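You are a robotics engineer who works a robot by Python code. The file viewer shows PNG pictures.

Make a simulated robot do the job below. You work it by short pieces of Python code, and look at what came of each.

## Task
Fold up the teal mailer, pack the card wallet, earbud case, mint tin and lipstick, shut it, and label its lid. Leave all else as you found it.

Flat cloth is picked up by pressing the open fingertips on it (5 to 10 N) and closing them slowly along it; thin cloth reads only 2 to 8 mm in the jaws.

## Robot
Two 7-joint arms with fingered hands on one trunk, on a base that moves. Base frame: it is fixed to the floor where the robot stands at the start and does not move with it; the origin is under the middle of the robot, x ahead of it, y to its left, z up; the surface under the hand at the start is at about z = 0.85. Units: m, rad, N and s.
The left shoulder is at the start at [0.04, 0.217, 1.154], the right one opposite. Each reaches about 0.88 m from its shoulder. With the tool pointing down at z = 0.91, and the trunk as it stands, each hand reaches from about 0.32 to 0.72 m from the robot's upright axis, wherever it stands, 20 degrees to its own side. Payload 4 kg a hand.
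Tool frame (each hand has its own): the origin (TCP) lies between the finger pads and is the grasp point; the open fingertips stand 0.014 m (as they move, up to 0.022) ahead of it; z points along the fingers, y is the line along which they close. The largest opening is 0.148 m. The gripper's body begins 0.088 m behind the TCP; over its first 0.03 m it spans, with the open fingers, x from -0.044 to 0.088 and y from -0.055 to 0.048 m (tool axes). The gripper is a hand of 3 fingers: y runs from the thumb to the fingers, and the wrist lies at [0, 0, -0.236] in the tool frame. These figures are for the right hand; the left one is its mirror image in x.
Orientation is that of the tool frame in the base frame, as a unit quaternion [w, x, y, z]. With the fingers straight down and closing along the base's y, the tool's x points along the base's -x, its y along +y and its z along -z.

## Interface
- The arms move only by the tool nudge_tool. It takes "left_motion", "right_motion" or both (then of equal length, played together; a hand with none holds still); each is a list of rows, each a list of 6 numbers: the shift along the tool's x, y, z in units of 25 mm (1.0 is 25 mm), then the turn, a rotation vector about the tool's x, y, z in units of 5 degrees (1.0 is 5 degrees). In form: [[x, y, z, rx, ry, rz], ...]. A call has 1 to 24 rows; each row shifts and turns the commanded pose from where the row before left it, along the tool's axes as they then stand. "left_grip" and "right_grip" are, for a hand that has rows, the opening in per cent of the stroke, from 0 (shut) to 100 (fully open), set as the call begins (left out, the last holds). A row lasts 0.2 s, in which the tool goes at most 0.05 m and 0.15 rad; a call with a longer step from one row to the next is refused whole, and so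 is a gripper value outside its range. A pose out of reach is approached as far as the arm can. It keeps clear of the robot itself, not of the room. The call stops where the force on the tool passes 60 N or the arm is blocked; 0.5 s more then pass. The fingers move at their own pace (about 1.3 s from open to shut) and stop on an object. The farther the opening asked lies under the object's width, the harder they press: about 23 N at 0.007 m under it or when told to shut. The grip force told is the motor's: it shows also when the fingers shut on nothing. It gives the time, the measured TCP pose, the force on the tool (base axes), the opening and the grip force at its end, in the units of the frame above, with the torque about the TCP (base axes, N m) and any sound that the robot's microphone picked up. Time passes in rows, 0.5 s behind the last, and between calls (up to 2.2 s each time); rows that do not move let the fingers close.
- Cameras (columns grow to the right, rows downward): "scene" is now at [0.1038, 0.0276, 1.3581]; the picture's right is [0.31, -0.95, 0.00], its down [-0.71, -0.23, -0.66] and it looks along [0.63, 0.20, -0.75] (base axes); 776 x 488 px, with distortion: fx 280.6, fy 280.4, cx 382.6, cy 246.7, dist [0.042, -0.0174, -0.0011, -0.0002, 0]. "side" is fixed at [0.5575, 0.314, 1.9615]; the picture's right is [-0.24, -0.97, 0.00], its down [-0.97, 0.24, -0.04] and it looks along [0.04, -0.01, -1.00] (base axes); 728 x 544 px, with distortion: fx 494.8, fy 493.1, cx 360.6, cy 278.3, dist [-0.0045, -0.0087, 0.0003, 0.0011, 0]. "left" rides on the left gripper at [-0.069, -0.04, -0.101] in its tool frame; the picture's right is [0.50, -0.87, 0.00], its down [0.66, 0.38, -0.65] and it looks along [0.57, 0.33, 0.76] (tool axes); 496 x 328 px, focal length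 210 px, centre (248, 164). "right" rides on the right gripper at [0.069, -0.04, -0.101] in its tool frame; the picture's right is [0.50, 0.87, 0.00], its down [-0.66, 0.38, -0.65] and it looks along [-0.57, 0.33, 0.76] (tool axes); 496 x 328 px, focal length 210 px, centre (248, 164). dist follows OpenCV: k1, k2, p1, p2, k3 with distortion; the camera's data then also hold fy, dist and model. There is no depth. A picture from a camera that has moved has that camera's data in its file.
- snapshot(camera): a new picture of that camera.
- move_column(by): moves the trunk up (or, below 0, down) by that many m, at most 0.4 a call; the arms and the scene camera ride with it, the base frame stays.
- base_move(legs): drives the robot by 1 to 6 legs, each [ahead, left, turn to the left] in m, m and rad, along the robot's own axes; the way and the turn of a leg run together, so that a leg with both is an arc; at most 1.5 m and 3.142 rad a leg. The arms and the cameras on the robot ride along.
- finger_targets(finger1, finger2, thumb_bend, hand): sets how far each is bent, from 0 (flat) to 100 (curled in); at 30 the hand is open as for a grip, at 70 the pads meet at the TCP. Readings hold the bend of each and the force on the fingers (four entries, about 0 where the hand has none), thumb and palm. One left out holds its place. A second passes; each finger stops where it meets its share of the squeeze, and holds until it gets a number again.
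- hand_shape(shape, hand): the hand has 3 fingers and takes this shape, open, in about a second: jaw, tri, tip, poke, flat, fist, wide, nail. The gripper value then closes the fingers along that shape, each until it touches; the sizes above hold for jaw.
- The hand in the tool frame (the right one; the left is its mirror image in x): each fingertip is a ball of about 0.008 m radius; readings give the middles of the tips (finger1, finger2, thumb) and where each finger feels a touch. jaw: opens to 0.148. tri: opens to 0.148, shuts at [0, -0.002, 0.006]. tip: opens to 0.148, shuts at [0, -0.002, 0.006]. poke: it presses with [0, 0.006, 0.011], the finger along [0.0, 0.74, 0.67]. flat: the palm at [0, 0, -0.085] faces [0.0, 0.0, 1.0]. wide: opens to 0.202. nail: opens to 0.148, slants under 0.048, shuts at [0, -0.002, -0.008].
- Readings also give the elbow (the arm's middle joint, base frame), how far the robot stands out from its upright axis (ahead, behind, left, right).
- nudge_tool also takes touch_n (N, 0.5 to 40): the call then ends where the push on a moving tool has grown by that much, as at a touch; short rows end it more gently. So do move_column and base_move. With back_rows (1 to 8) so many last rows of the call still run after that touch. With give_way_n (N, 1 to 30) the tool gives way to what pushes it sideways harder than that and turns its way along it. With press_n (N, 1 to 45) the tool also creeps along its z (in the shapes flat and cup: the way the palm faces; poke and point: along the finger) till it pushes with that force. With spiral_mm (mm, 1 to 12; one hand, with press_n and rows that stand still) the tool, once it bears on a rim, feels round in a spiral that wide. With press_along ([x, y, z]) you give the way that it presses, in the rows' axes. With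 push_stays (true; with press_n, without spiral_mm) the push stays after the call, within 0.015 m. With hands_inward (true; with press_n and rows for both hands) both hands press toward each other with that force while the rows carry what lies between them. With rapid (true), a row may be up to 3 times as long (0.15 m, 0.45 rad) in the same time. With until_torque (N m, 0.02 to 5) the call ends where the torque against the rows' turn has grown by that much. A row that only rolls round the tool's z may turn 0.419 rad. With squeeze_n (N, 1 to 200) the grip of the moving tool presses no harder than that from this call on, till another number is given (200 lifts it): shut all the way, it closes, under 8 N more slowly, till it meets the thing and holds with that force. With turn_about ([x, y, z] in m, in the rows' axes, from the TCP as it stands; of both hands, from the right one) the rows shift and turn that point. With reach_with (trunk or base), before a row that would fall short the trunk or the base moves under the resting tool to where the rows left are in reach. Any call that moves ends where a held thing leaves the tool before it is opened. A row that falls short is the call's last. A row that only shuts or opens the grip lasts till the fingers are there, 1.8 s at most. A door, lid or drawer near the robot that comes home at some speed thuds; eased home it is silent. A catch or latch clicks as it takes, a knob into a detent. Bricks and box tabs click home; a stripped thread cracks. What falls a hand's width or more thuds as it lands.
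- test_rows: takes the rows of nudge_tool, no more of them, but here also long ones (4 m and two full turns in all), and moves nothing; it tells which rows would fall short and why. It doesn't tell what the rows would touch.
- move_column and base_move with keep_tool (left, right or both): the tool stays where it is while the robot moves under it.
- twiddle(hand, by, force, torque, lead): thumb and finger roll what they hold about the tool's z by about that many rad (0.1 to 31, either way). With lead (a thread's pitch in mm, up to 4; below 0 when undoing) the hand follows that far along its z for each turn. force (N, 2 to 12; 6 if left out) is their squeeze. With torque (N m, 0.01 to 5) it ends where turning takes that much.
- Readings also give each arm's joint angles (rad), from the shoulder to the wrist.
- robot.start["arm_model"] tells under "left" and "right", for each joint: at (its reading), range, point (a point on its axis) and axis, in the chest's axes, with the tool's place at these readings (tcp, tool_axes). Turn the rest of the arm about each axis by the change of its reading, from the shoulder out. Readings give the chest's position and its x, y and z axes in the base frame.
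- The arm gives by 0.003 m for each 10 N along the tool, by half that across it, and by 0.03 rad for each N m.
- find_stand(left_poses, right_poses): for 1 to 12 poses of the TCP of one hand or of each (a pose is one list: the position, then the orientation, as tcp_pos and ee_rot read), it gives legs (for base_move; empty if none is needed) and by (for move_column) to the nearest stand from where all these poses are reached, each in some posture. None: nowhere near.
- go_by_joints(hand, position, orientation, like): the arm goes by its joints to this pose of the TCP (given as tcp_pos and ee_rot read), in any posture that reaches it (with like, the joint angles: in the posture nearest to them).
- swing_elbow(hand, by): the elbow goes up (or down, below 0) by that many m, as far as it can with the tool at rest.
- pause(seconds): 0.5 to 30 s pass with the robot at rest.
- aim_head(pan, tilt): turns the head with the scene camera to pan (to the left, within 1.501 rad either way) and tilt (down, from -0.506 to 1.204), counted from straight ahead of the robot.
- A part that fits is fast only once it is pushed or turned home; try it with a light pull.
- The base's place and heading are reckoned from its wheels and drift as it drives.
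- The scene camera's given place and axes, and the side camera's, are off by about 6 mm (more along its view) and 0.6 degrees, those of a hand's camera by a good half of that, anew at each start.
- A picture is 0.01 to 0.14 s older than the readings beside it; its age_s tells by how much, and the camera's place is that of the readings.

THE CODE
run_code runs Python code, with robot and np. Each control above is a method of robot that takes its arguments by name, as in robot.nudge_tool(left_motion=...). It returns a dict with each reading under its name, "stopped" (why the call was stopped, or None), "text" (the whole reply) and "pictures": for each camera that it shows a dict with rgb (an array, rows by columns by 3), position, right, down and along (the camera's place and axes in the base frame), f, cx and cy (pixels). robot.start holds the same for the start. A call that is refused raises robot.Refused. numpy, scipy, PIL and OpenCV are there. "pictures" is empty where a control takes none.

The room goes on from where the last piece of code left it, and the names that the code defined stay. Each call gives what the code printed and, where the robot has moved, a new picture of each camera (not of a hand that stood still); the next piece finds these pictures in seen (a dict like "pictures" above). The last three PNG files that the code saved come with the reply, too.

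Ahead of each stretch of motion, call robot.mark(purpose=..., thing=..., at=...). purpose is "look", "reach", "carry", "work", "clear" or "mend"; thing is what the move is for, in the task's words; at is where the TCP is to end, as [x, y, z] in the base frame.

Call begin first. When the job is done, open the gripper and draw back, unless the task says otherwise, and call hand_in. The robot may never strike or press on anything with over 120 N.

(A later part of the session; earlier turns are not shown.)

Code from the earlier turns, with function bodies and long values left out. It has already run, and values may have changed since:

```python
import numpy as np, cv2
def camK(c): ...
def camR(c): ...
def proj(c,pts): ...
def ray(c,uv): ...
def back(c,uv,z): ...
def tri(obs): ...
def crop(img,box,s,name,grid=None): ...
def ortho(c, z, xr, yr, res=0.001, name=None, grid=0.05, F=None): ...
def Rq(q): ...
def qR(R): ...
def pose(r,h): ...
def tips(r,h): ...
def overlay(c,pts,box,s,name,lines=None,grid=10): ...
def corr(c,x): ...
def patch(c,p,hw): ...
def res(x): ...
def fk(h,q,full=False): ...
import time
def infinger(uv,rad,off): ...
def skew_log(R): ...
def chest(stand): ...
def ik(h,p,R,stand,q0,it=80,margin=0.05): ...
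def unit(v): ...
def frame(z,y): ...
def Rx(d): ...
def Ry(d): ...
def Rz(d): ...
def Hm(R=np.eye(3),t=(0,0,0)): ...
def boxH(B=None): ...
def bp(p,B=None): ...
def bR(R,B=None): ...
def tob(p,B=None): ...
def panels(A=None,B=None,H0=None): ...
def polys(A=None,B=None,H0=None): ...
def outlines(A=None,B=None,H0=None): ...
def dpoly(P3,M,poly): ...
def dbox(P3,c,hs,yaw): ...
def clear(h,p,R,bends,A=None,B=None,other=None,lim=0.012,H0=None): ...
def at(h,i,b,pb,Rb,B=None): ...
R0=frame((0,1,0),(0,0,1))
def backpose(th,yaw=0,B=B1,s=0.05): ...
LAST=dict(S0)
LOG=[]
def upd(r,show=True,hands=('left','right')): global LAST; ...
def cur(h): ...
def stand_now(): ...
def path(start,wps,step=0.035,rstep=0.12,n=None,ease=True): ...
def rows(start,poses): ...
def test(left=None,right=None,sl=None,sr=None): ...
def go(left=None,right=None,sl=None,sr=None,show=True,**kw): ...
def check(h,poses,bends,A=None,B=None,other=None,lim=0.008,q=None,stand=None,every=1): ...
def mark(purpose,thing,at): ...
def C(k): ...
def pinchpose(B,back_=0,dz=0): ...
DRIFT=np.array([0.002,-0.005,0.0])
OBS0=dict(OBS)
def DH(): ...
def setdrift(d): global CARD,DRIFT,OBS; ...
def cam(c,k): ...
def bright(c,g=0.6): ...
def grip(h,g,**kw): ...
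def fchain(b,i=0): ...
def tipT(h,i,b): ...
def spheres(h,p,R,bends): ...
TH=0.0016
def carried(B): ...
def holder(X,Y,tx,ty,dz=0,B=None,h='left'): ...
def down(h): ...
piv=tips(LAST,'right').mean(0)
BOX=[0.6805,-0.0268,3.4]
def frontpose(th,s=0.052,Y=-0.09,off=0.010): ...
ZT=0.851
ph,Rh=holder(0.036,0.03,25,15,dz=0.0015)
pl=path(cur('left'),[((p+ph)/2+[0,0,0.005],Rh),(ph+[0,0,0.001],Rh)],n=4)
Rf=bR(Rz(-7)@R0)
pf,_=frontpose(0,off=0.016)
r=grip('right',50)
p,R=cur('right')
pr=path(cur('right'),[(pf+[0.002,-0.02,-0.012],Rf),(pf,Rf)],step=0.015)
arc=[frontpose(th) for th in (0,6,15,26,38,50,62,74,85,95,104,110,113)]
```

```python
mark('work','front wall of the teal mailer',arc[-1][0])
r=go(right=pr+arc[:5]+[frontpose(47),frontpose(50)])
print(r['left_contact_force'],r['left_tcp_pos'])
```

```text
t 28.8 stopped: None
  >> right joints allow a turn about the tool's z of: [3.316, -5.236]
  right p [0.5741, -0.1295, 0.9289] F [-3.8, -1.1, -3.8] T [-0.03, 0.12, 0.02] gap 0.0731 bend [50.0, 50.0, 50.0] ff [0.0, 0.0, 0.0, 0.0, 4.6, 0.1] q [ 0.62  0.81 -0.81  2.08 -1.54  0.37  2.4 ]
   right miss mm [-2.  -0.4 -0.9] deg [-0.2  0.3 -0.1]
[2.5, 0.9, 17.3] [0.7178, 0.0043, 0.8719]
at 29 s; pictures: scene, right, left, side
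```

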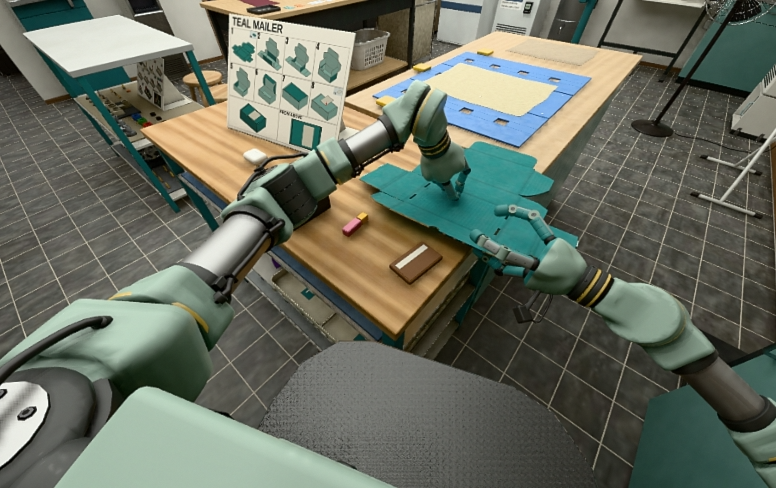

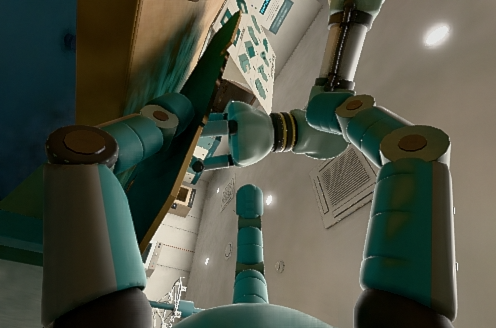

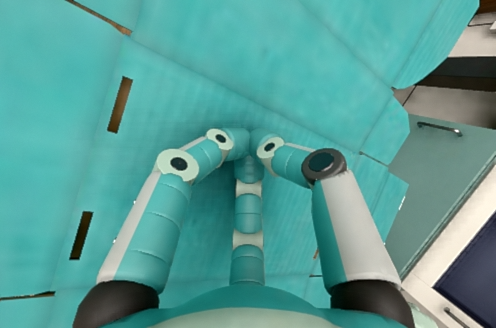

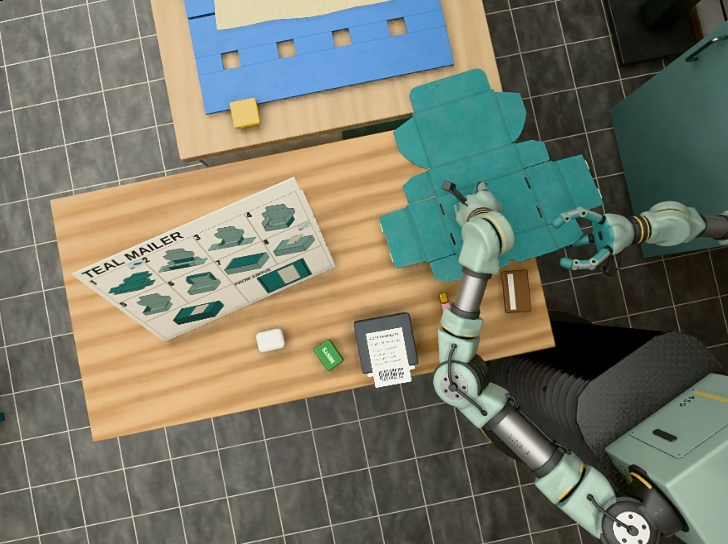

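```python
def tiltH(ax,ay=0,B=None):
    H=boxH(B); piv=np.array([.0685,.107,0])
    return H@Hm(t=piv)@Hm(Ry(ax)@Rx(-ay))@Hm(t=-piv)
A=dict(front=28,back=6); H0=tiltH(6,0.5)
def dense(Ls): return [np.vstack([np.linspace(a,b,6) for a,b in zip(L[:-1],L[1:])]) for L in Ls]
def ov(k,A,box,s,name,H0=None,only=None,B=None,g=0.8,pts=None):
    c=bright(C(k),g); Ls=[]
    for n,p in polys(A,B,H0).items():
        if only and n not in only: continue
        L=dense([np.r_[p,p[:1]]])[0]
        d=(L-c['position'])@c['along']; q=(L-c['position'])/np.linalg.norm(L-c['position'],axis=1)[:,None]@c['along']
        for a,b,qa,qb in zip(L[:-1],L[1:],q[:-1],q[1:]):
            if min(qa,qb)>0.45: Ls.append(np.array([a,b]))
    overlay(c,pts,box,s,name,Ls,grid=20)
ov('scene',A,(340,130,600,300),5,'a.png',H0)
ov('right',A,(40,0,340,328),3.4,'b.png',H0,only=('front','eFR','eFL','base'),g=0.55)
ov('side',A,(370,55,620,320),4.2,'c.png',H0)
```

```text
at 29 s; pictures: a.png, b.png, c.png
```

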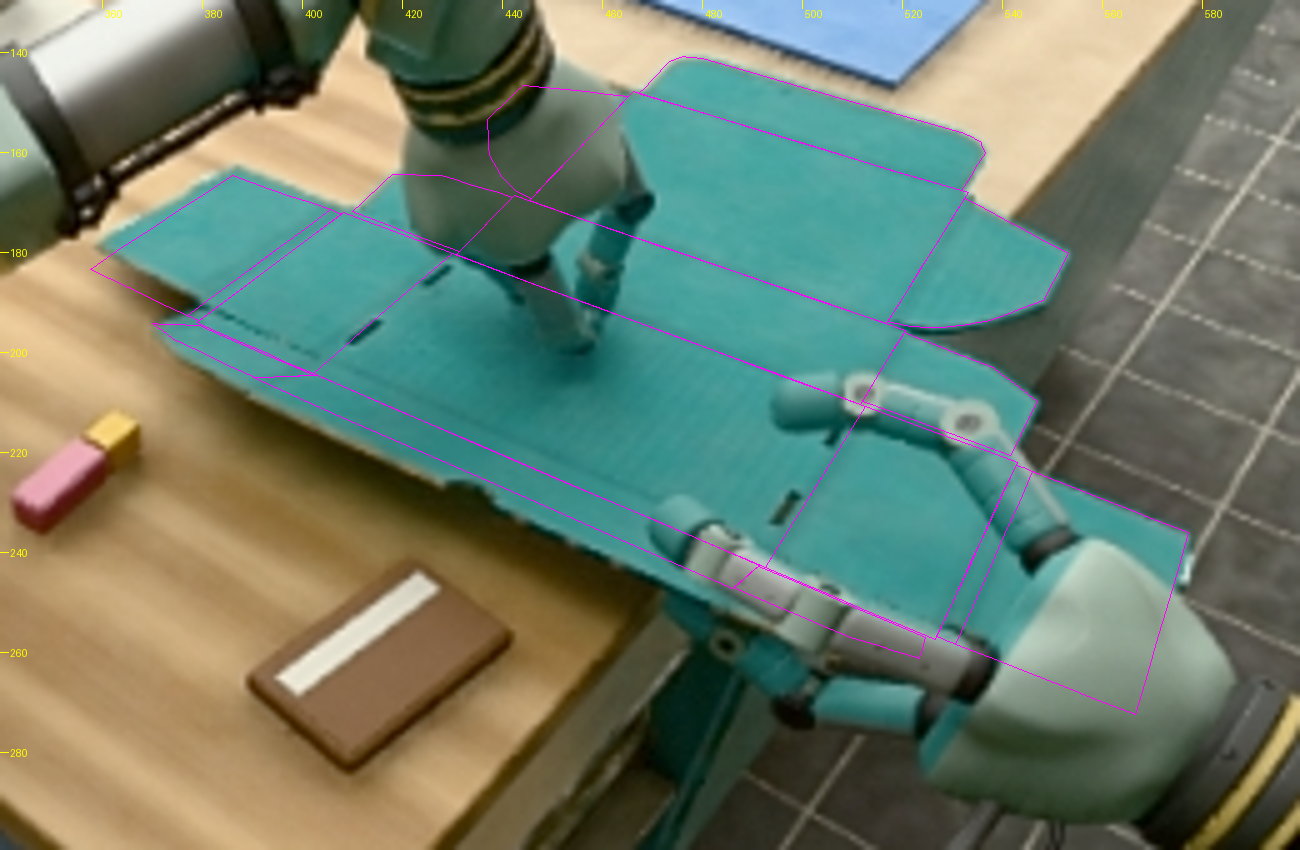

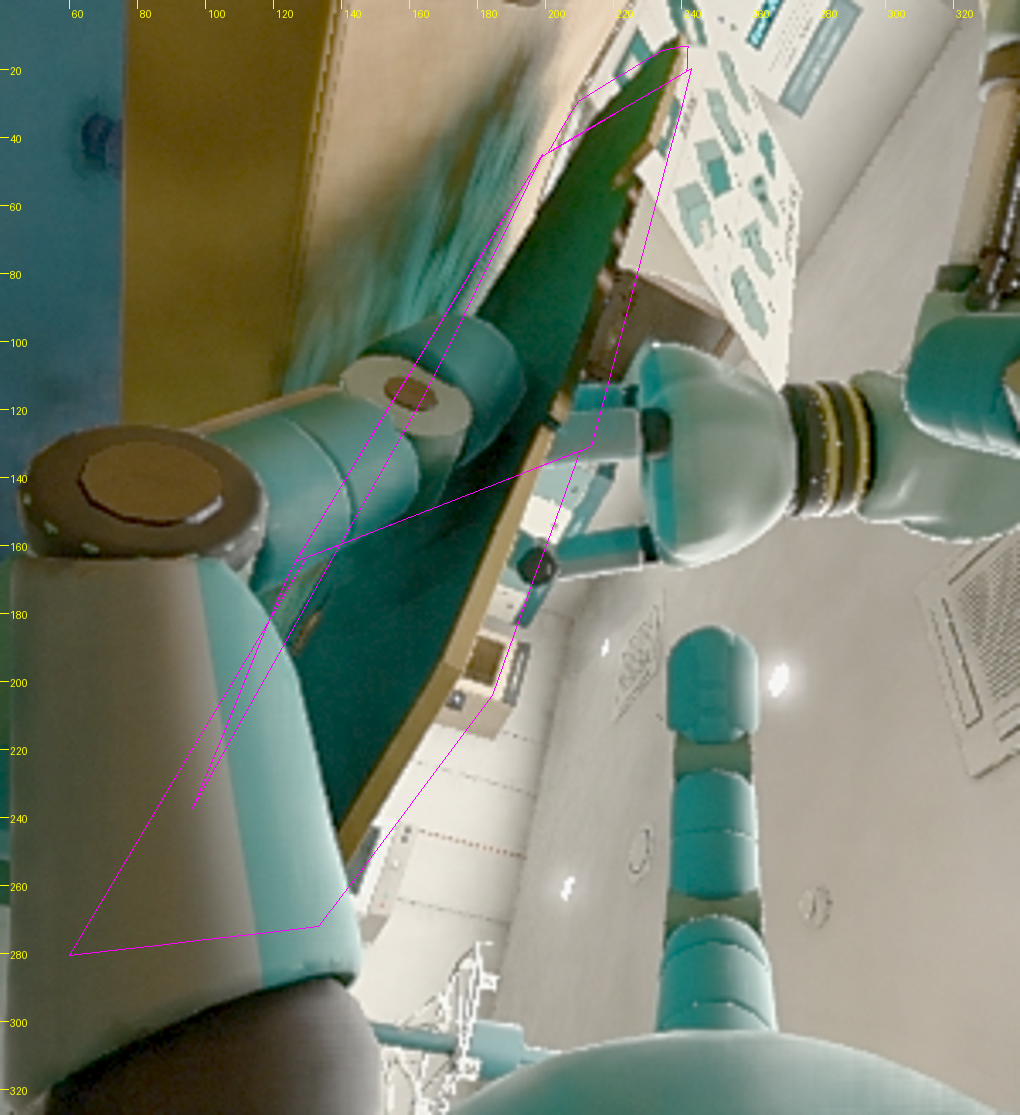

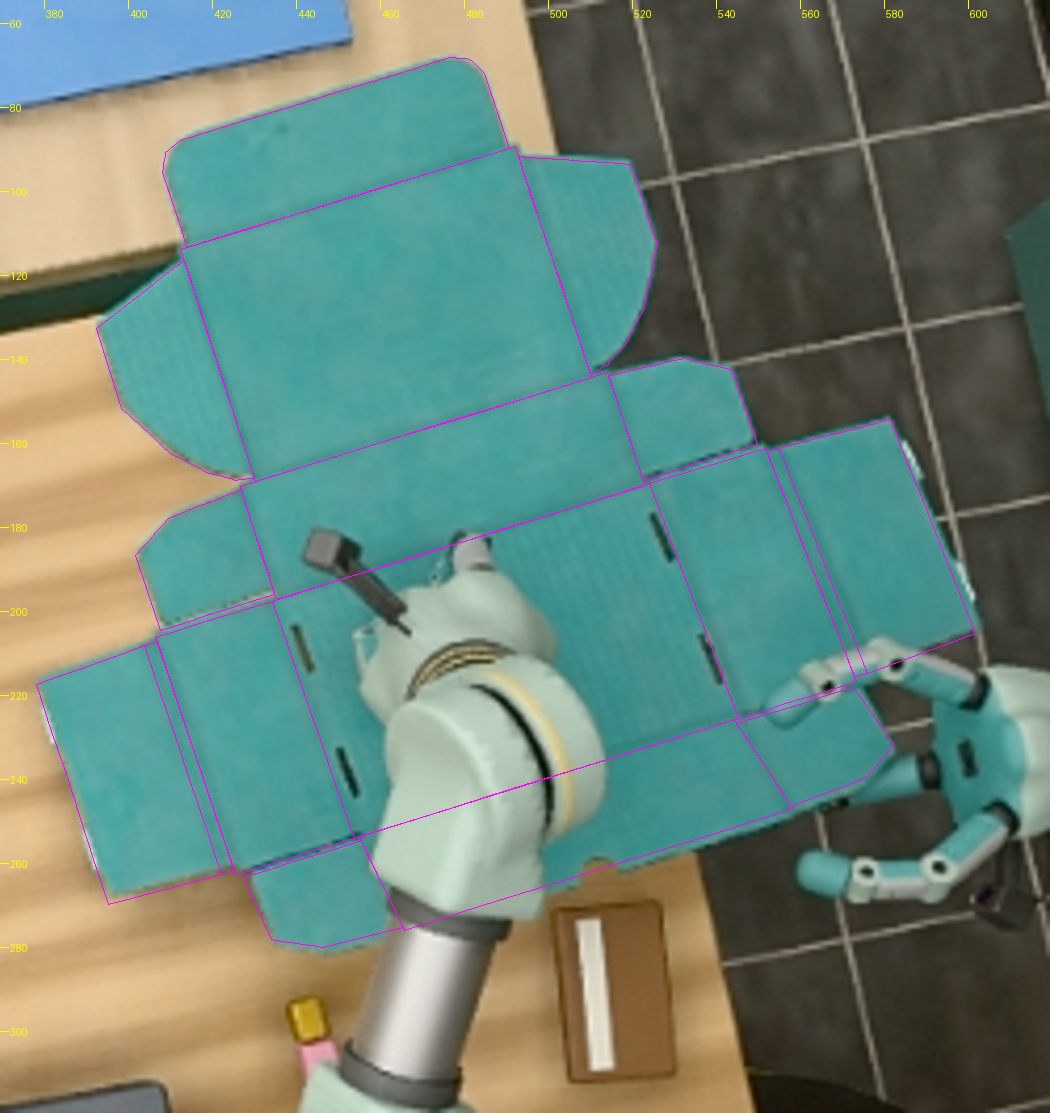

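```python
r=go(left=[cur('left')]*6,press_n=33,press_along=down('left'),push_stays=True)
print(r['right_contact_force'],r['right_tcp_pos'],r['right_finger forces'],r['right_fingertips'])
```

```text
t 30.6 stopped: None
  >> left joints allow a turn about the tool's z of: [2.793, -3.665]
  left p [0.7181, 0.0041, 0.8695] F [-4.3, 2.7, 33.2] T [-0.03, -0.05, 0.0] gap 0.0 bend [72.0, 72.0, 70.0] ff [0.1, 0.0, 0.0, 0.0, 0.0, 0.0] q [ 1.28  0.29 -1.02  1.27 -2.5   1.66 -0.49]
   left miss mm [ 0.3 -0.2 -2.4] deg [-0.2 -0.7  0. ]
[-1.8, -2.6, -5.7] [0.5738, -0.1294, 0.9291] [0.0, 0.0, 0.0, 0.0, 6.3, 0.0] [[0.0392, 0.0229, 0.0063], [-0.0386, 0.0229, 0.0061], [-0.0003, -0.0455, 0.0063]]
at 31 s; pictures: scene, side
```

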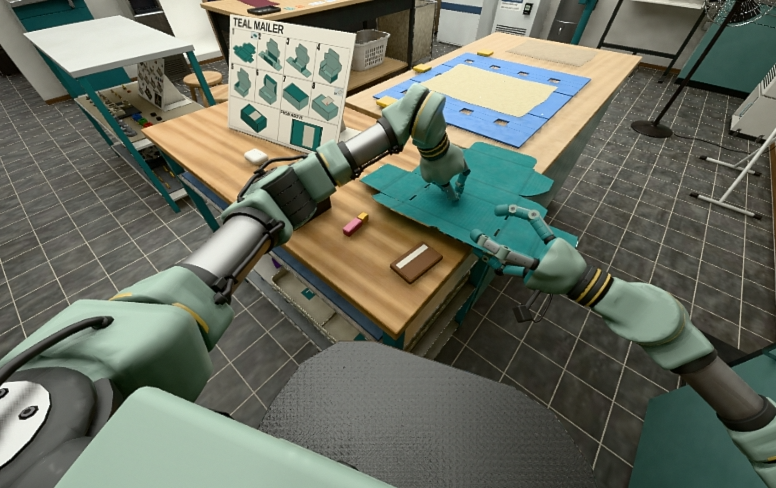

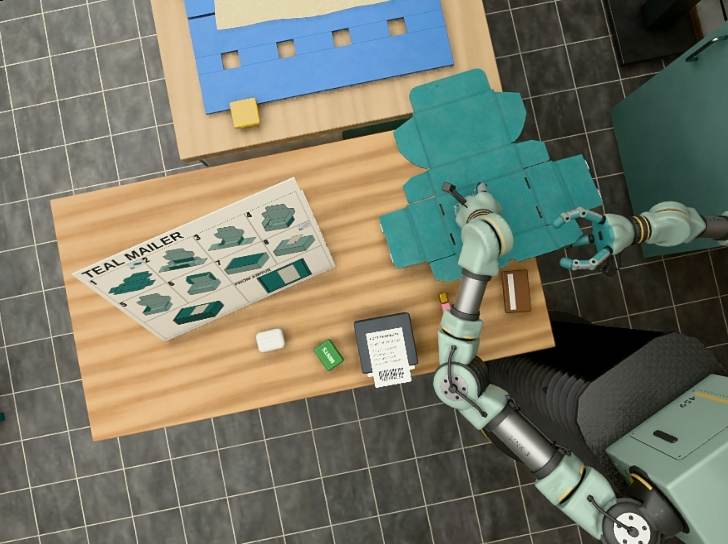

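```python
def snap(*ks):
    for k in ks:
        r=robot.snapshot(camera=k); seen[k]=r['pictures'][k]
snap('right','left')
A=dict(front=20,back=6); H0=tiltH(7,0)
ov('scene',A,(340,130,600,300),5,'a.png',H0)
ov('right',A,(40,0,340,328),3.4,'b.png',H0,only=('front','eFR','eFL','base'),g=0.55)
ov('left',A,(0,0,496,328),2.6,'c.png',H0)
print(tob(tips(LAST,'left')),tob(tips(LAST,'right')))
```

```text
[[0.0445 0.0308 0.0144]
 [0.0396 0.0225 0.0144]
 [0.0483 0.0232 0.0177]] [[-0.1507 -0.0849  0.101 ]
 [-0.0735 -0.0948  0.1009]
 [-0.1116 -0.09    0.0326]]
at 31 s; pictures: a.png, b.png, c.png
```

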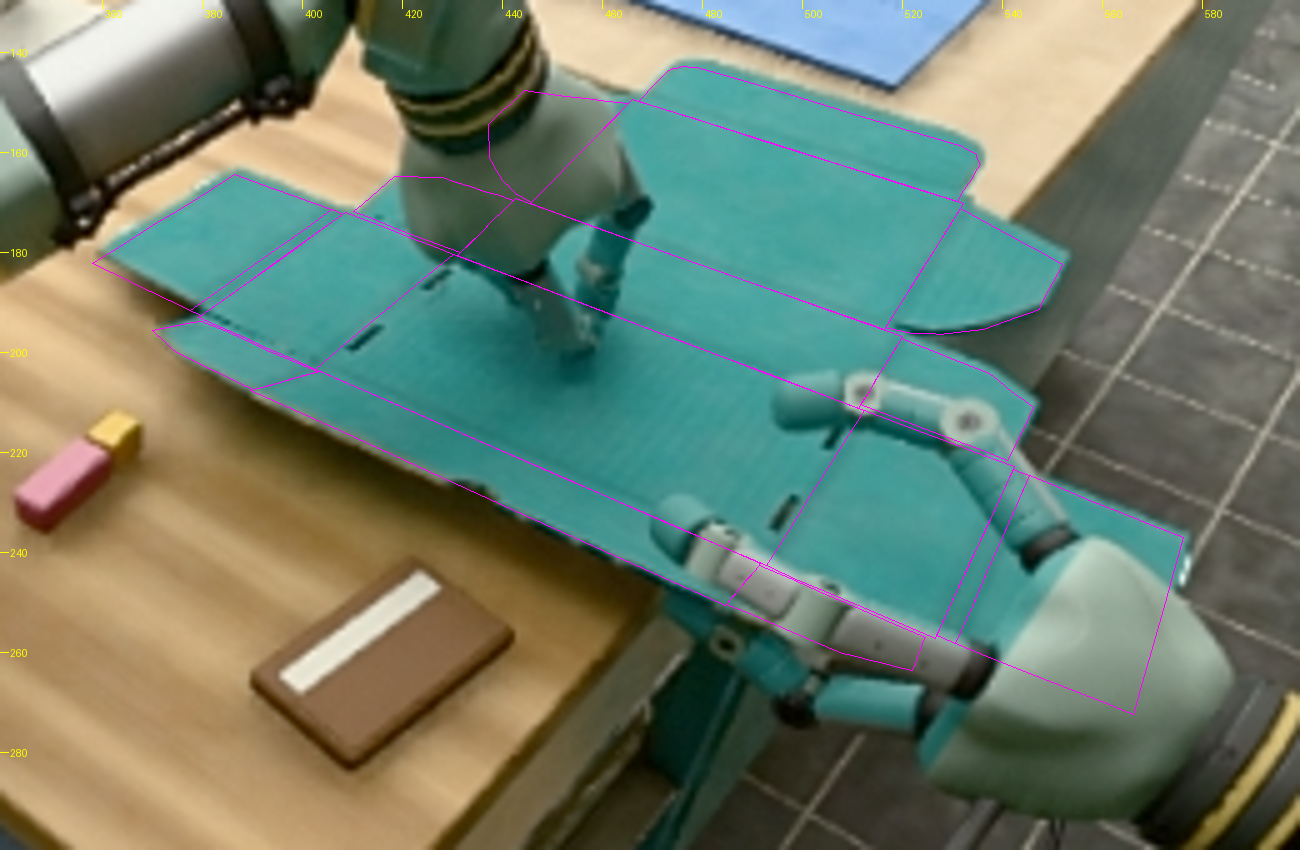

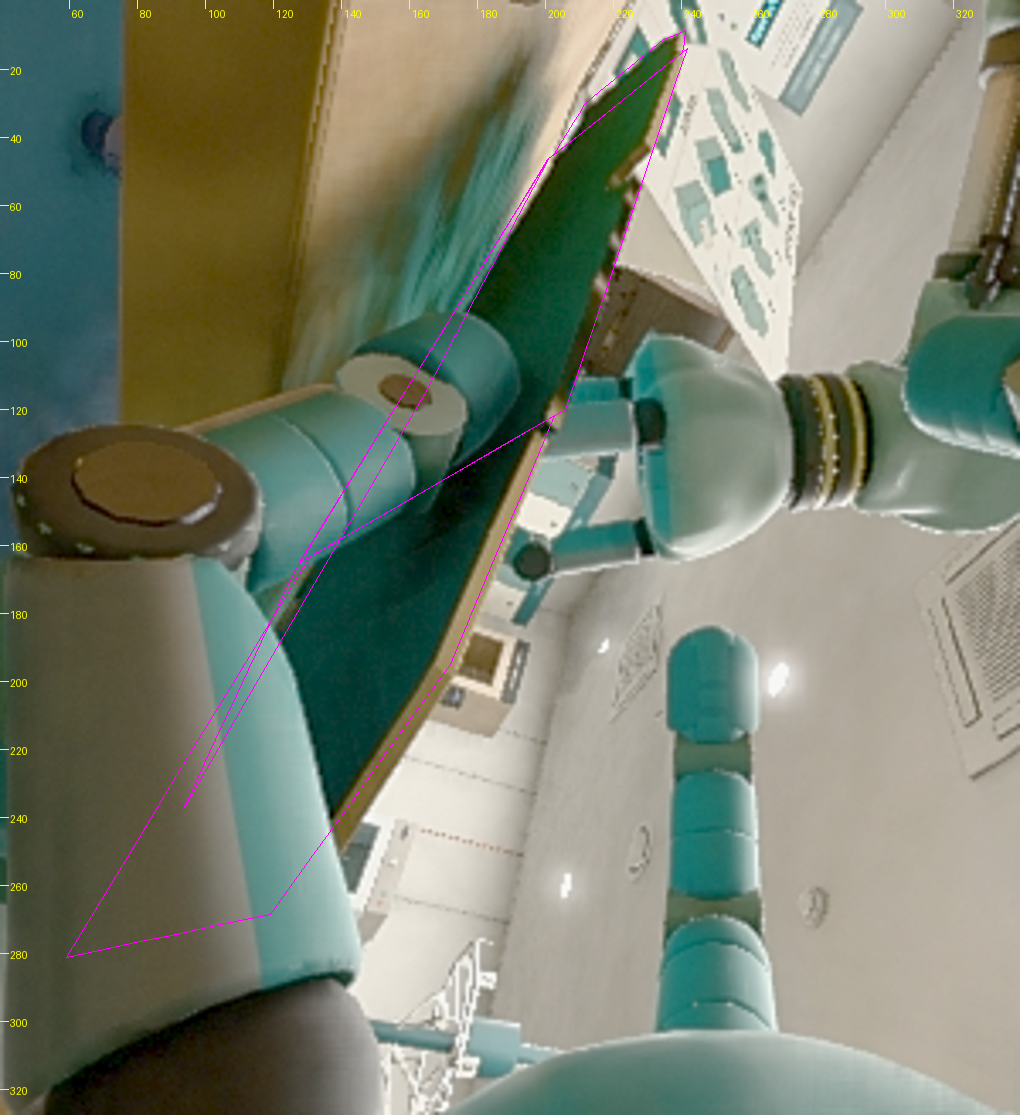

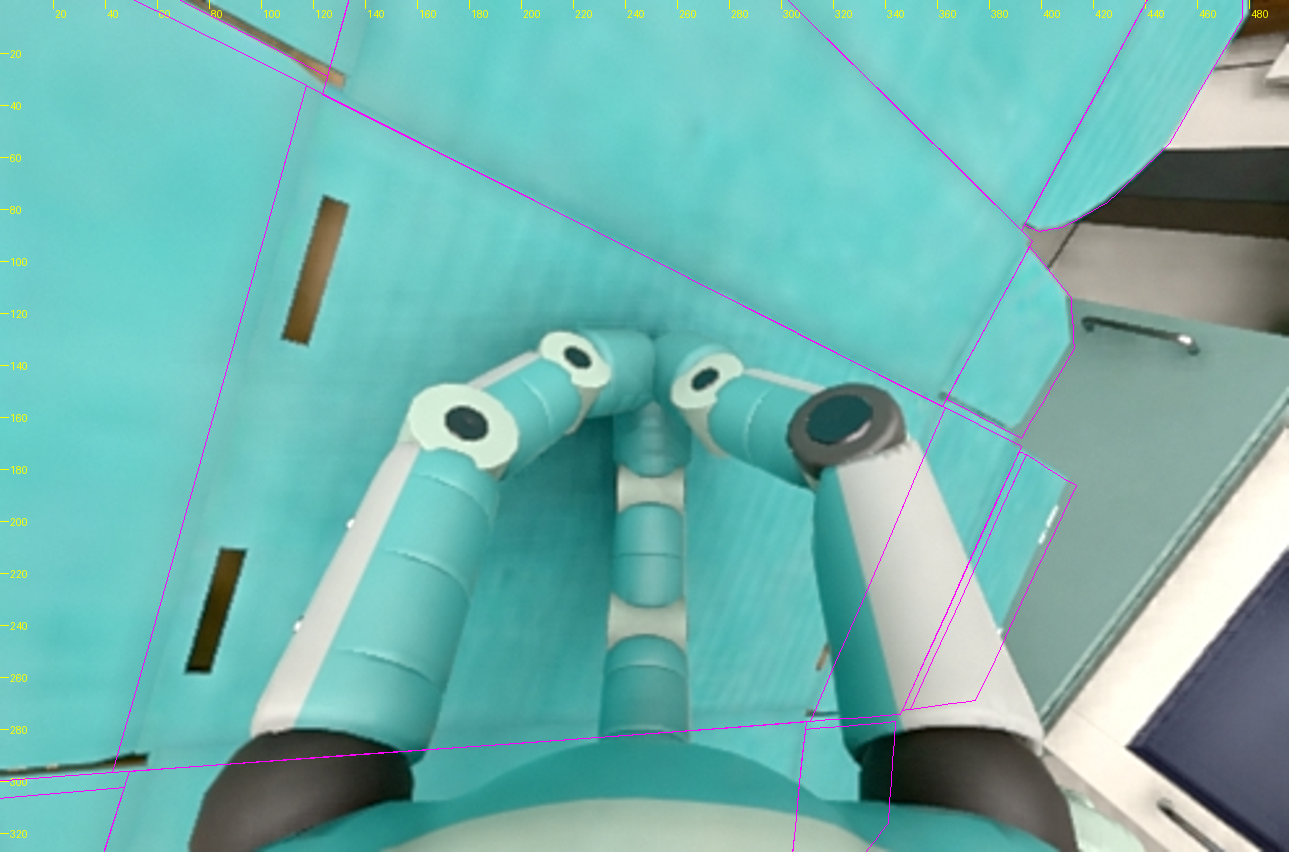

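```python
def holder2(X,Y,tx,ty,dz=0,B=None,ydir=(-1,0,0)):
    z=unit([np.tan(np.radians(tx)),-np.tan(np.radians(ty)),-1]); R=bR(frame(z,ydir),B)
    low=min((R@tipT('left',i,70))[2] for i in range(3))
    return bp([X,Y,TH+.008-low+dz],B)-(R@np.array([0,0.0,0.006]))*[1,1,0],R
ph,Rh=holder2(0.002,0.02,8,10)
print([{k:v for k,v in clear('left',ph,Rh,[70]*3,dict(front=th),lim=0.02).items() if 'front' in k} for th in (100,110,120,130)],ik('left',ph,Rh,stand_now(),LAST['left_joint angles']))
print(clear('right',*frontpose(120),[50]*3,dict(front=120),other=('left',ph,Rh,[70]*3),lim=0.03))
p,R=cur('left')
pl=path(cur('left'),[(p+[-0.004,0,0.016],R),(ph+[0,0,0.019],Rh)],n=5)
t=test(left=pl)
mark('mend','base of the teal mailer',ph)
r=go(left=pl); print(r['right_contact_force'],r['left_elbow'])
```

```text
[{'f0-front': 19}, {'f0-front': 8, 'f1-front': 10}, {'f0-front': -1, 'f1-front': 1}, {'f0-front': -9, 'f1-front': -4}] (array([ 1.3789,  0.1944, -1.1038,  1.0931, -2.5339,  2.0214, -0.1368]), np.float64(4.254359890470881e-05))
{'f2-eFR': -4, 'f2-front': 0, 't2-front': 1, 't2-eFR': 9, 'f2-oR': 21, 'palm-eFR': 23}
every row is in reach
left fingertips at the last pose, as now bent (base frame): [[0.681, -0.002, 0.861], [0.682, -0.012, 0.863], [0.689, -0.007, 0.862]]
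Traceback (most recent call last):
  File "code29", line 13, in <module>
    r=go(left=pl); print(r['right_contact_force'],r['left_elbow'])
  File "code11", line 49, in go
    r=upd(robot.nudge_tool(**kw),show,[h for h,m in(('left',left),('right',right)) if m])
          ~~~~~~~~~~~~~~~~^^^^^^
Refused: row 2 steps farther than a row can; nothing moved
at 31 s; pictures: scene, side
```

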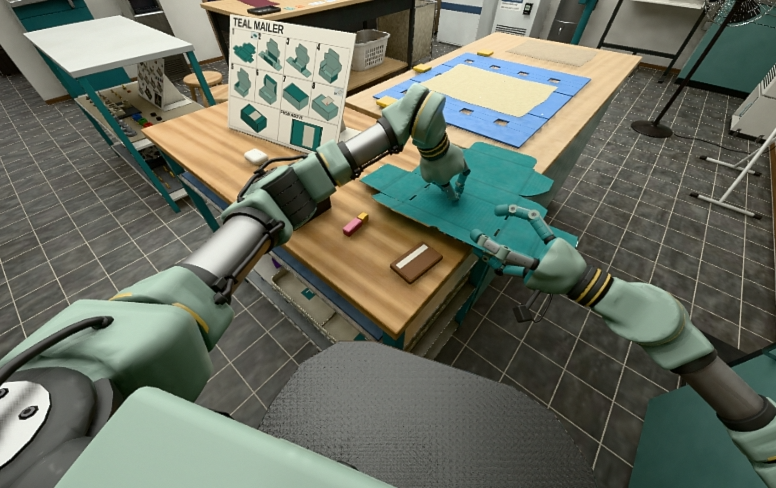

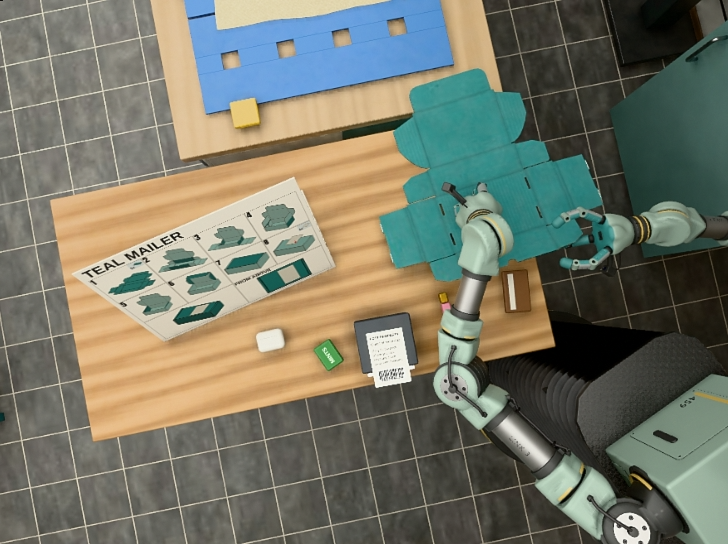

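```python
import re,ast
def _tt(h,row):
    t=robot.test_rows(**{h+'_motion':[row]})['text']
    m=re.search(h+r' fingertips at the last pose[^:]*: (\[\[.*\]\])',t); return np.array(ast.literal_eval(m.group(1)))
def cmd(h):
    a=_tt(h,[0.]*6); R=cur(h)[1]
    try:
        bx=_tt(h,[24.,0,0,0,0,0]); by=_tt(h,[0,24.,0,0,0,0])
        x=(bx-a).mean(0)/0.6; y=(by-a).mean(0)/0.6
        u,s,vt=np.linalg.svd(np.c_[x,y,np.cross(x,y)]); R=u@vt
    except Exception as e: print('cmd',e)
    return a.mean(0)-R@np.array(LAST[h+'_fingertips']).mean(0),R
for h in('left','right'):
    t0=time.time(); p,R=cmd(h); pm,Rm=cur(h); print(h,p,p-pm,np.degrees(skew_log(R@Rm.T)),time.time()-t0)
print(robot.test_rows(left_motion=[[0.]*6]).keys())
```

```text
left [0.7174 0.0038 0.8491] [-0.0007 -0.0003 -0.0204] [0.3094 1.3198 0.1692] 1.6441941261291504
right [ 0.5757 -0.1289  0.9289] [ 0.0019  0.0005 -0.0002] [ 0.2546 -0.0893  0.1775] 0.779573917388916
dict_keys(['stopped', 'text', 'every row is in reach', 'left fingertips at the last pose, as now bent (base frame)', 'pictures'])
at 31 s; pictures: scene, side
```

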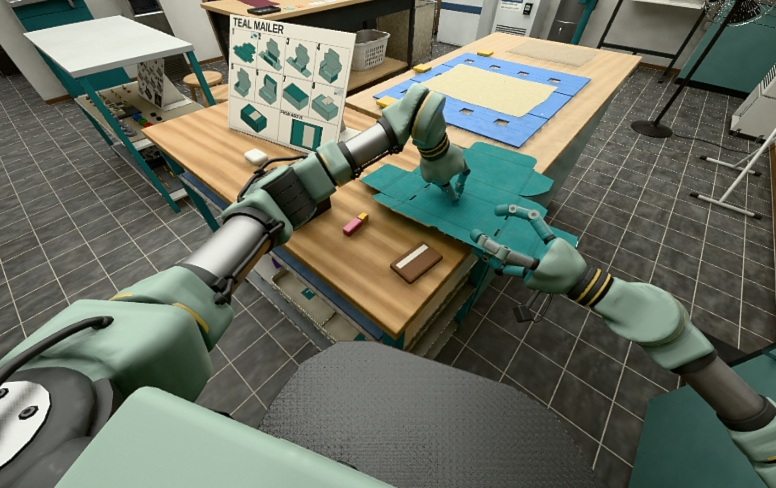

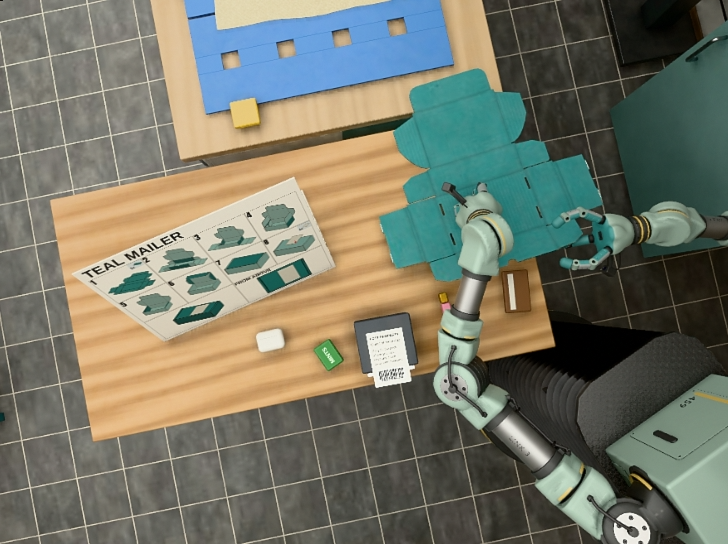

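```python
_CC={}
def st(h):
    k=(h,len(LOG))
    if k not in _CC: _CC[k]=cmd(h)
    return _CC[k]
def test(left=None,right=None):
    kw={}
    if left: kw['left_motion']=rows(st('left'),left)
    if right: kw['right_motion']=rows(st('right'),right)
    if left and right:
        n=max(len(left),len(right))
        for k in kw: kw[k]+=[[0.]*6]*(n-len(kw[k]))
    r=robot.test_rows(**kw); ok='every row is in reach' in r['text']
    if not ok: print(r['text'][:1500])
    return ok
def go(left=None,right=None,show=True,**kw):
    if left: kw['left_motion']=rows(st('left'),left)
    if right: kw['right_motion']=rows(st('right'),right)
    if left and right:
        n=max(len(left),len(right))
        for k in ('left_motion','right_motion'): kw[k]+=[[0.]*6]*(n-len(kw[k]))
    r=upd(robot.nudge_tool(**kw),show,[h for h,m in(('left',left),('right',right)) if m])
    if show:
        for h,m in(('left',left),('right',right)):
            if m:
                p,R=cur(h); print('  ',h,'miss mm',np.round(1000*(p-m[-1][0]),1),'deg',np.round(np.degrees(skew_log(R@m[-1][1].T)),1),'elbow',r[h+'_elbow'])
    return r
def upd(r,show=True,hands=('left','right')):
    global LAST
    LAST={**LAST,**{k:v for k,v in r.items() if k!='pictures'}}; LOG.append(r)
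    if show:
        print('t',r.get('t'),'stopped:',r.get('stopped'))
        known=('t:','left_','right_','trunk','robot x','stands','chest','head','left joints allow','right joints allow','stopped in')
        for l in r['text'].split('\n'):
            if l and not l.startswith(known): print('  >>',l)
        for h in ('left','right'):
            if h in hands and h+'_tcp_pos' in r:
                print(' ',h,'p',r[h+'_tcp_pos'],'F',r[h+'_contact_force'],'T',r[h+'_wrist_torque'],'gap',r[h+'_finger_gap'],'bend',r[h+'_bend'],'ff',r[h+'_finger forces'],'q',np.round(r[h+'_joint angles'],2))
            elif h+'_tcp_pos' in r: print('  (',h,r[h+'_tcp_pos'],'F',r[h+'_contact_force'],')')
    return r
def press(h,n,d=(0,0,-1),nrows=4,stay=True,**kw):
    R=st(h)[1]; kw[h+'_motion']=[[0.]*6]*nrows
    return upd(robot.nudge_tool(press_n=n,press_along=[float(x) for x in R.T@unit(d)],push_stays=stay,**kw),hands=[h])
ph,Rh=holder2(0.004,0.02,8,10)
p,R=cur('left')
pl=path(st('left'),[(p+[-0.002,0,0.014],R),(ph+[0,0,0.02],Rh)],step=0.02)
print(len(pl),test(left=pl))
r=go(left=pl)
r=press('left',26,nrows=8)
print(tob(tips(r,'left')),tob(tips(r,'right')),r['right_finger forces'])
```

```text
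9 True
t 33.3 stopped: None
  left p [0.6828, -0.0064, 0.8875] F [1.1, 0.3, 0.7] T [-0.01, 0.05, 0.03] gap 0.0 bend [71.0, 71.0, 70.0] ff [0.0, 0.1, 0.0, 0.1, 0.0, 0.1] q [ 1.46  0.2  -1.17  1.09 -2.44  2.   -0.11]
  ( right [0.5778, -0.1281, 0.93] F [-0.8, -1.1, -1.5] )
   left miss mm [ 0.4 -0.8  0. ] deg [ 0.  -0.1 -0.1] elbow [0.3888, 0.1299, 1.0536]
t 35.6 stopped: None
  left p [0.6832, -0.008, 0.868] F [0.5, -1.0, 14.6] T [-0.05, 0.03, 0.0] gap 0.0 bend [71.0, 71.0, 70.0] ff [0.0, 0.0, 0.0, 0.0, 0.0, 0.0] q [ 1.42  0.2  -1.17  1.09 -2.45  1.96 -0.1 ]
  ( right [0.575, -0.129, 0.9285] F [-1.0, 1.0, -5.9] )
[[0.0022 0.0232 0.0118]
 [0.0036 0.0125 0.0122]
 [0.0118 0.0175 0.0115]] [[-0.1494 -0.0846  0.1006]
 [-0.0722 -0.0945  0.1002]
 [-0.1111 -0.0895  0.0341]] [0.1, 0.0, 0.1, 0.0, 4.4, 0.1]
at 36 s; pictures: scene, left, side
```

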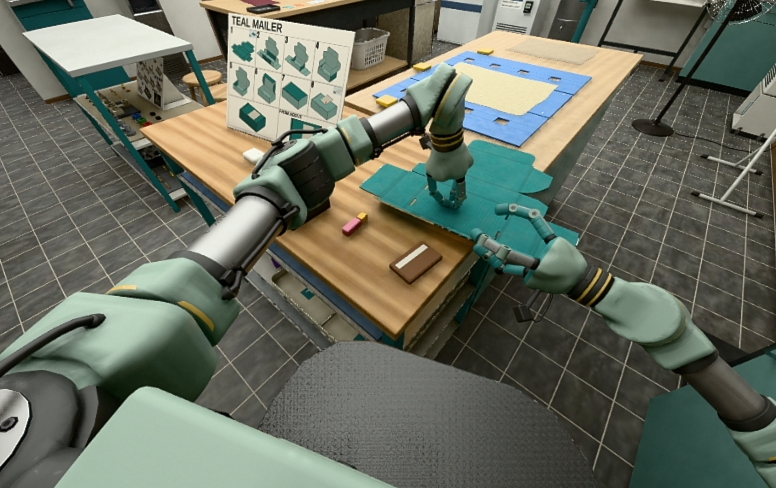

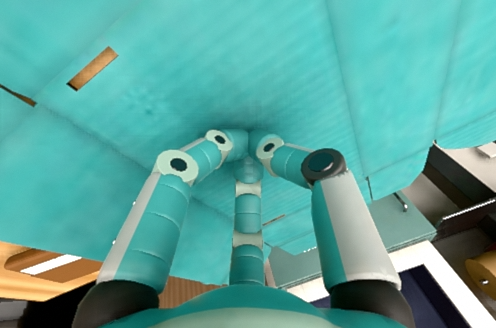

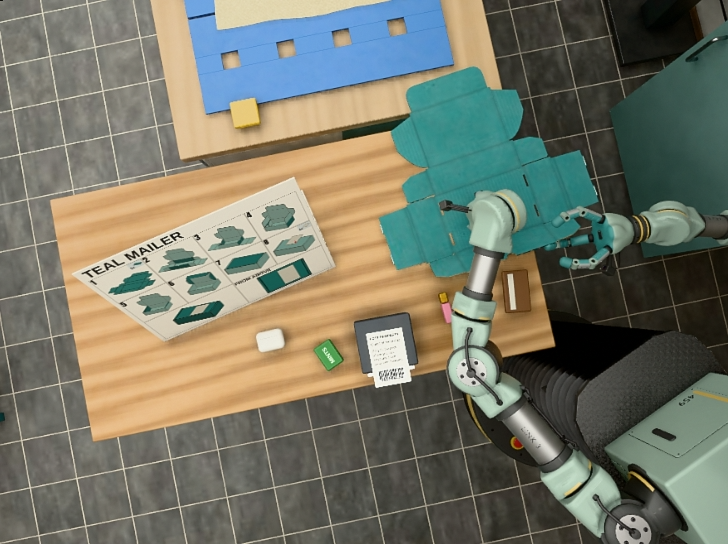

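```python
from scipy.optimize import minimize
def tealness(img):
    f=img.astype(np.float32); t=(f[...,1]-f[...,0])/(f[...,1]+f[...,0]+25)
    return np.clip((t-0.02)/0.33,0,1)
def render(c,A,B,H0=None,ss=4,roi=None):
    x0,y0,x1,y1=roi; m=np.zeros(((y1-y0)*ss,(x1-x0)*ss),np.uint8)
    for n,p in polys(A,B,H0).items():
        uv=(proj(c,p)-[x0,y0]+0.5)*ss-0.5
        cv2.fillPoly(m,[np.round(uv*16).astype(np.int32)],255,cv2.LINE_8,4)
    return cv2.resize(m,(x1-x0,y1-y0),interpolation=cv2.INTER_AREA)/255.
def fit(free,A,B,cams=('side',),fitB=True,verbose=True):
    A=dict(A); data=[]
    for k in cams:
        c=C(k); uv=np.vstack([proj(c,p) for p in polys(A,B).values()]); Hh,Ww=c['rgb'].shape[:2]
        roi=(max(0,int(uv[:,0].min())-15),max(0,int(uv[:,1].min())-15),min(Ww,int(uv[:,0].max())+15),min(Hh,int(uv[:,1].max())+15))
        img=c['rgb'][roi[1]:roi[3],roi[0]:roi[2]]; t=tealness(img); f=img.astype(np.float32)
        occ=((f[...,1]>=f[...,0]-3)&(t<0.55)&(f[...,1]>95)).astype(np.uint8); occ=cv2.dilate(cv2.erode(occ,np.ones((3,3))),np.ones((7,7)))
        data.append((c,roi,t,1.-occ))
    def unp(x):
        B2=[B[0]+x[0]*.001,B[1]+x[1]*.001,B[2]+x[2]*.3] if fitB else B; o=3 if fitB else 0
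        return {**A,**{n:A.get(n,0)+x[o+i]*2 for i,n in enumerate(free)}},B2
    def rs(x,sig):
        A2,B2=unp(x); return np.concatenate([cv2.GaussianBlur(((render(c,A2,B2,roi=roi)-t)*w).astype(np.float32),(0,0),sig)[::2,::2].ravel() for c,roi,t,w in data])
    x=np.zeros((3 if fitB else 0)+len(free))
    for sig in (3,1.5,1):
        for it in range(5):
            r0=rs(x,sig); J=np.array([(rs(x+e*.7,sig)-rs(x-e*.7,sig))/1.4 for e in np.eye(len(x))]).T
            w=1/(1+(r0/0.3)**2); dx=-np.linalg.solve(J.T@(J*w[:,None])+1e-3*np.eye(len(x)),J.T@(w*r0)); x+=np.clip(dx,-5,5)
            if np.abs(dx).max()<0.1: break
    A2,B2=unp(x)
    if verbose: print('box',np.round(B2,4),{k:round(float(v),1) for k,v in A2.items()})
    return A2,[float(v) for v in B2]
t0=time.time()
A,BOX=fit(['front','back','lid'],dict(front=45,back=3),BOX); print(time.time()-t0)
ov('scene',A,(340,120,600,290),5,'a.png'); ov('side',A,(370,55,620,320),4.2,'b.png')
r=upd(robot.pause(seconds=0.5)) if False else None
```

```text
box [ 0.6883 -0.0301  4.8836] {'front': 41.8, 'back': -1.9, 'lid': 0.9}
0.9338798522949219
at 36 s; pictures: a.png, b.png
```

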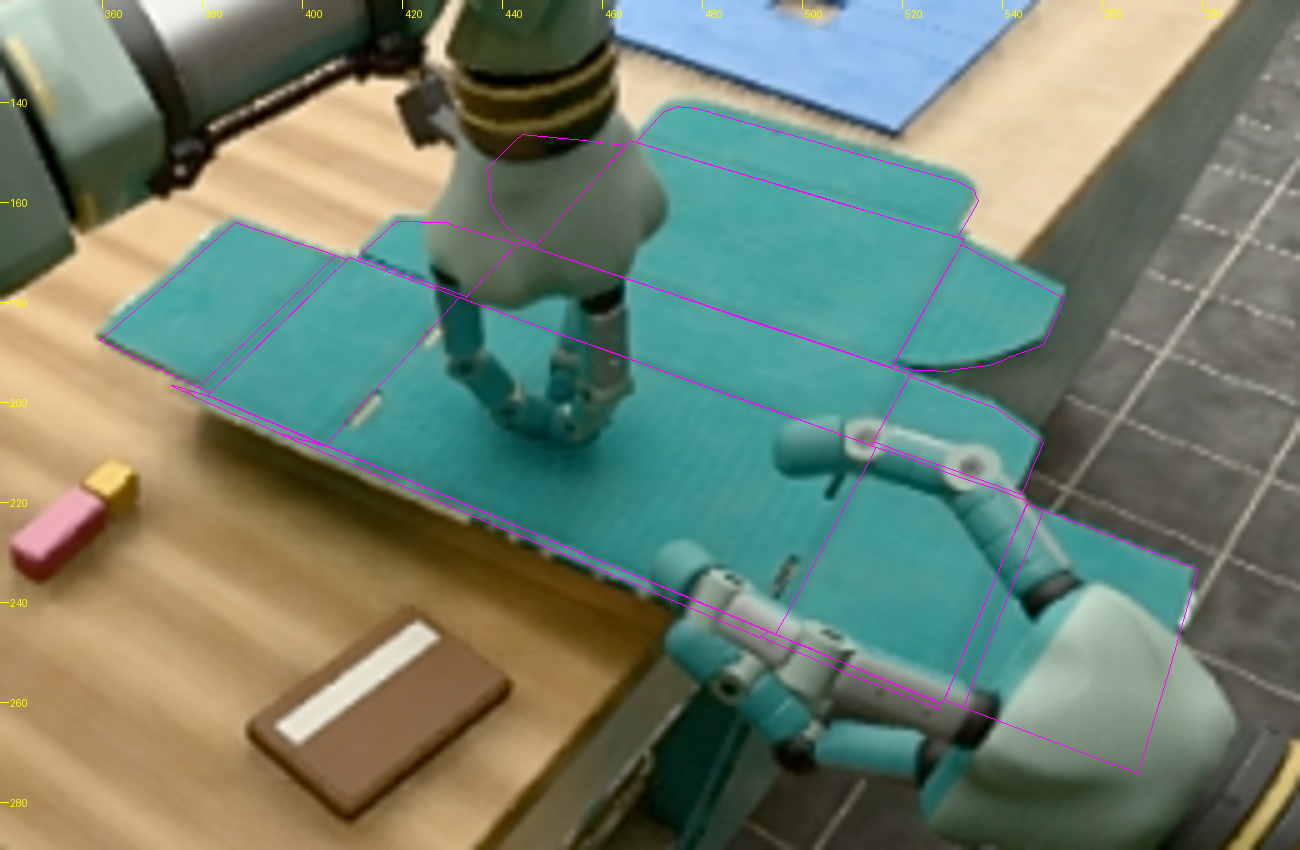

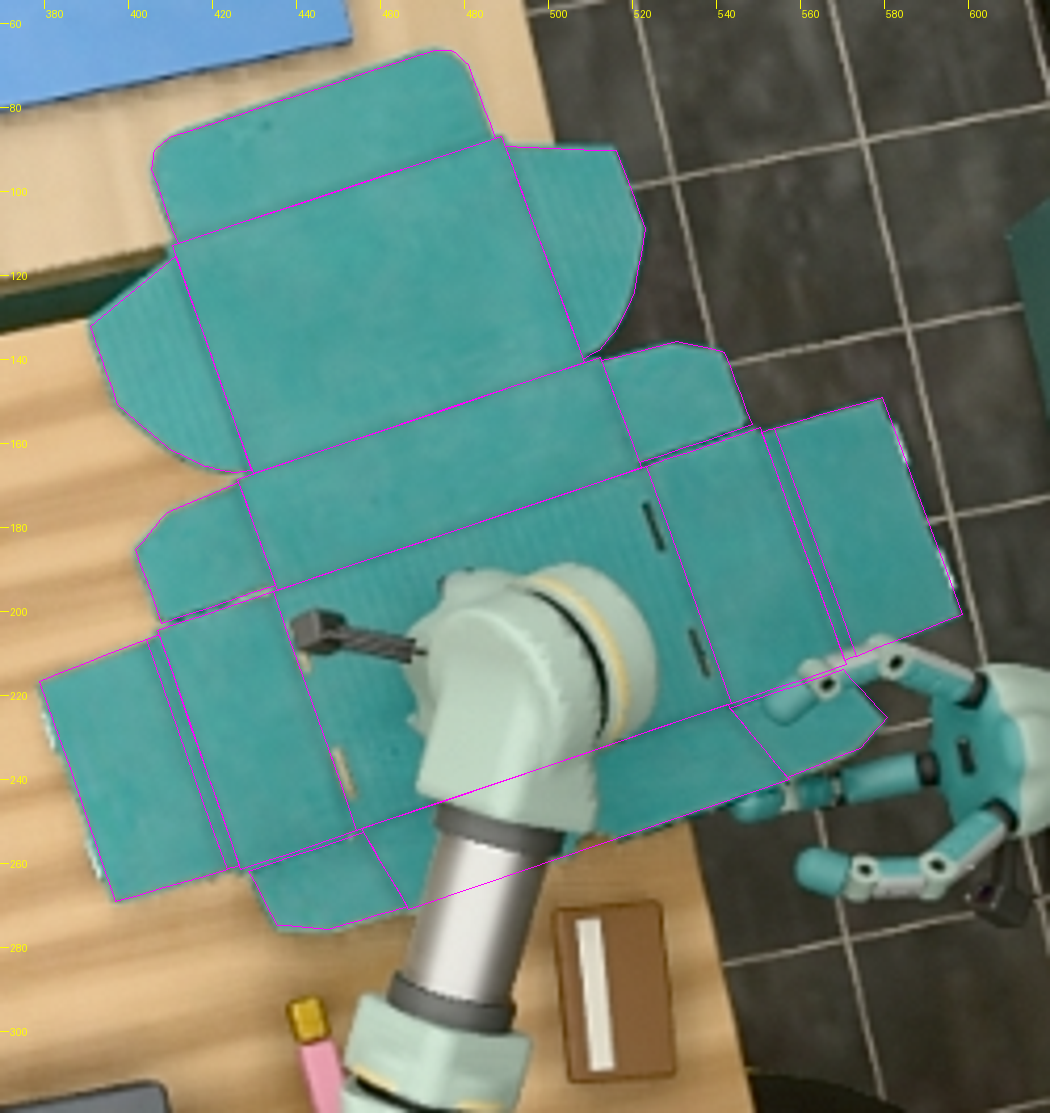

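```python
r=press('left',26,nrows=2)
Rf=st('right')[1]
print(tob(tips(LAST,'right'))[2],tob(tips(LAST,'left')))
arc=[frontpose(th,s) for th,s in ((47,.059),(55,.057),(65,.055),(76,.053),(87,.052),(97,.052),(105,.052),(110,.052),(112,.052))]
print(test(right=arc),[round(1000*np.linalg.norm(a[0]-b[0])) for a,b in zip([st('right')]+arc,arc)])
print(clear('left',*cur('left'),[70]*3,dict(front=112)))
mark('work','front wall of the teal mailer',arc[-1][0])
r=go(right=arc); print(tob(tips(LAST,'right'))[2])
```

```text
t 36.6 stopped: None
  left p [0.683, -0.008, 0.8677] F [-2.3, -1.5, 24.5] T [-0.09, 0.08, 0.0] gap 0.0 bend [71.0, 71.0, 70.0] ff [0.0, 0.0, 0.0, 0.0, 0.0, 0.0] q [ 1.42  0.2  -1.16  1.08 -2.44  1.95 -0.1 ]
  ( right [0.5749, -0.1278, 0.9283] F [-1.4, -0.7, -3.5] )
[-0.121  -0.082   0.0336] [[-0.0035  0.026   0.0106]
 [-0.0038  0.0163  0.0119]
 [ 0.0046  0.0211  0.0112]]
True [9, 8, 10, 10, 10, 9, 7, 5, 2]
{'t0-base': 0, 't1-base': 2, 'f0-front': 2, 't0-table': 2, 't2-base': 3, 'f1-front': 3, 't1-table': 4, 'f0-base': 5, 't2-table': 5, 'f0-table': 7, 'f1-base': 9, 'f2-base': 10, 'f1-table': 11}
t 39.0 stopped: None
  ( left [0.6835, -0.0081, 0.8676] F [-1.1, -1.7, 25.1] )
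  right p [0.6361, -0.1308, 0.9516] F [-2.9, 0.9, 2.1] T [0.05, 0.15, 0.03] gap 0.072 bend [50.0, 50.0, 51.0] ff [0.1, 0.1, 0.0, 0.0, 3.8, 0.0] q [ 0.69  0.75 -0.71  1.88 -1.34  0.56  2.14]
   right miss mm [-1.5 -0.   3.3] deg [ 0.2  0.2 -0.1] elbow [0.4797, -0.6001, 0.882]
[-0.0601 -0.0908  0.0569]
at 39 s; pictures: scene, right, side
```

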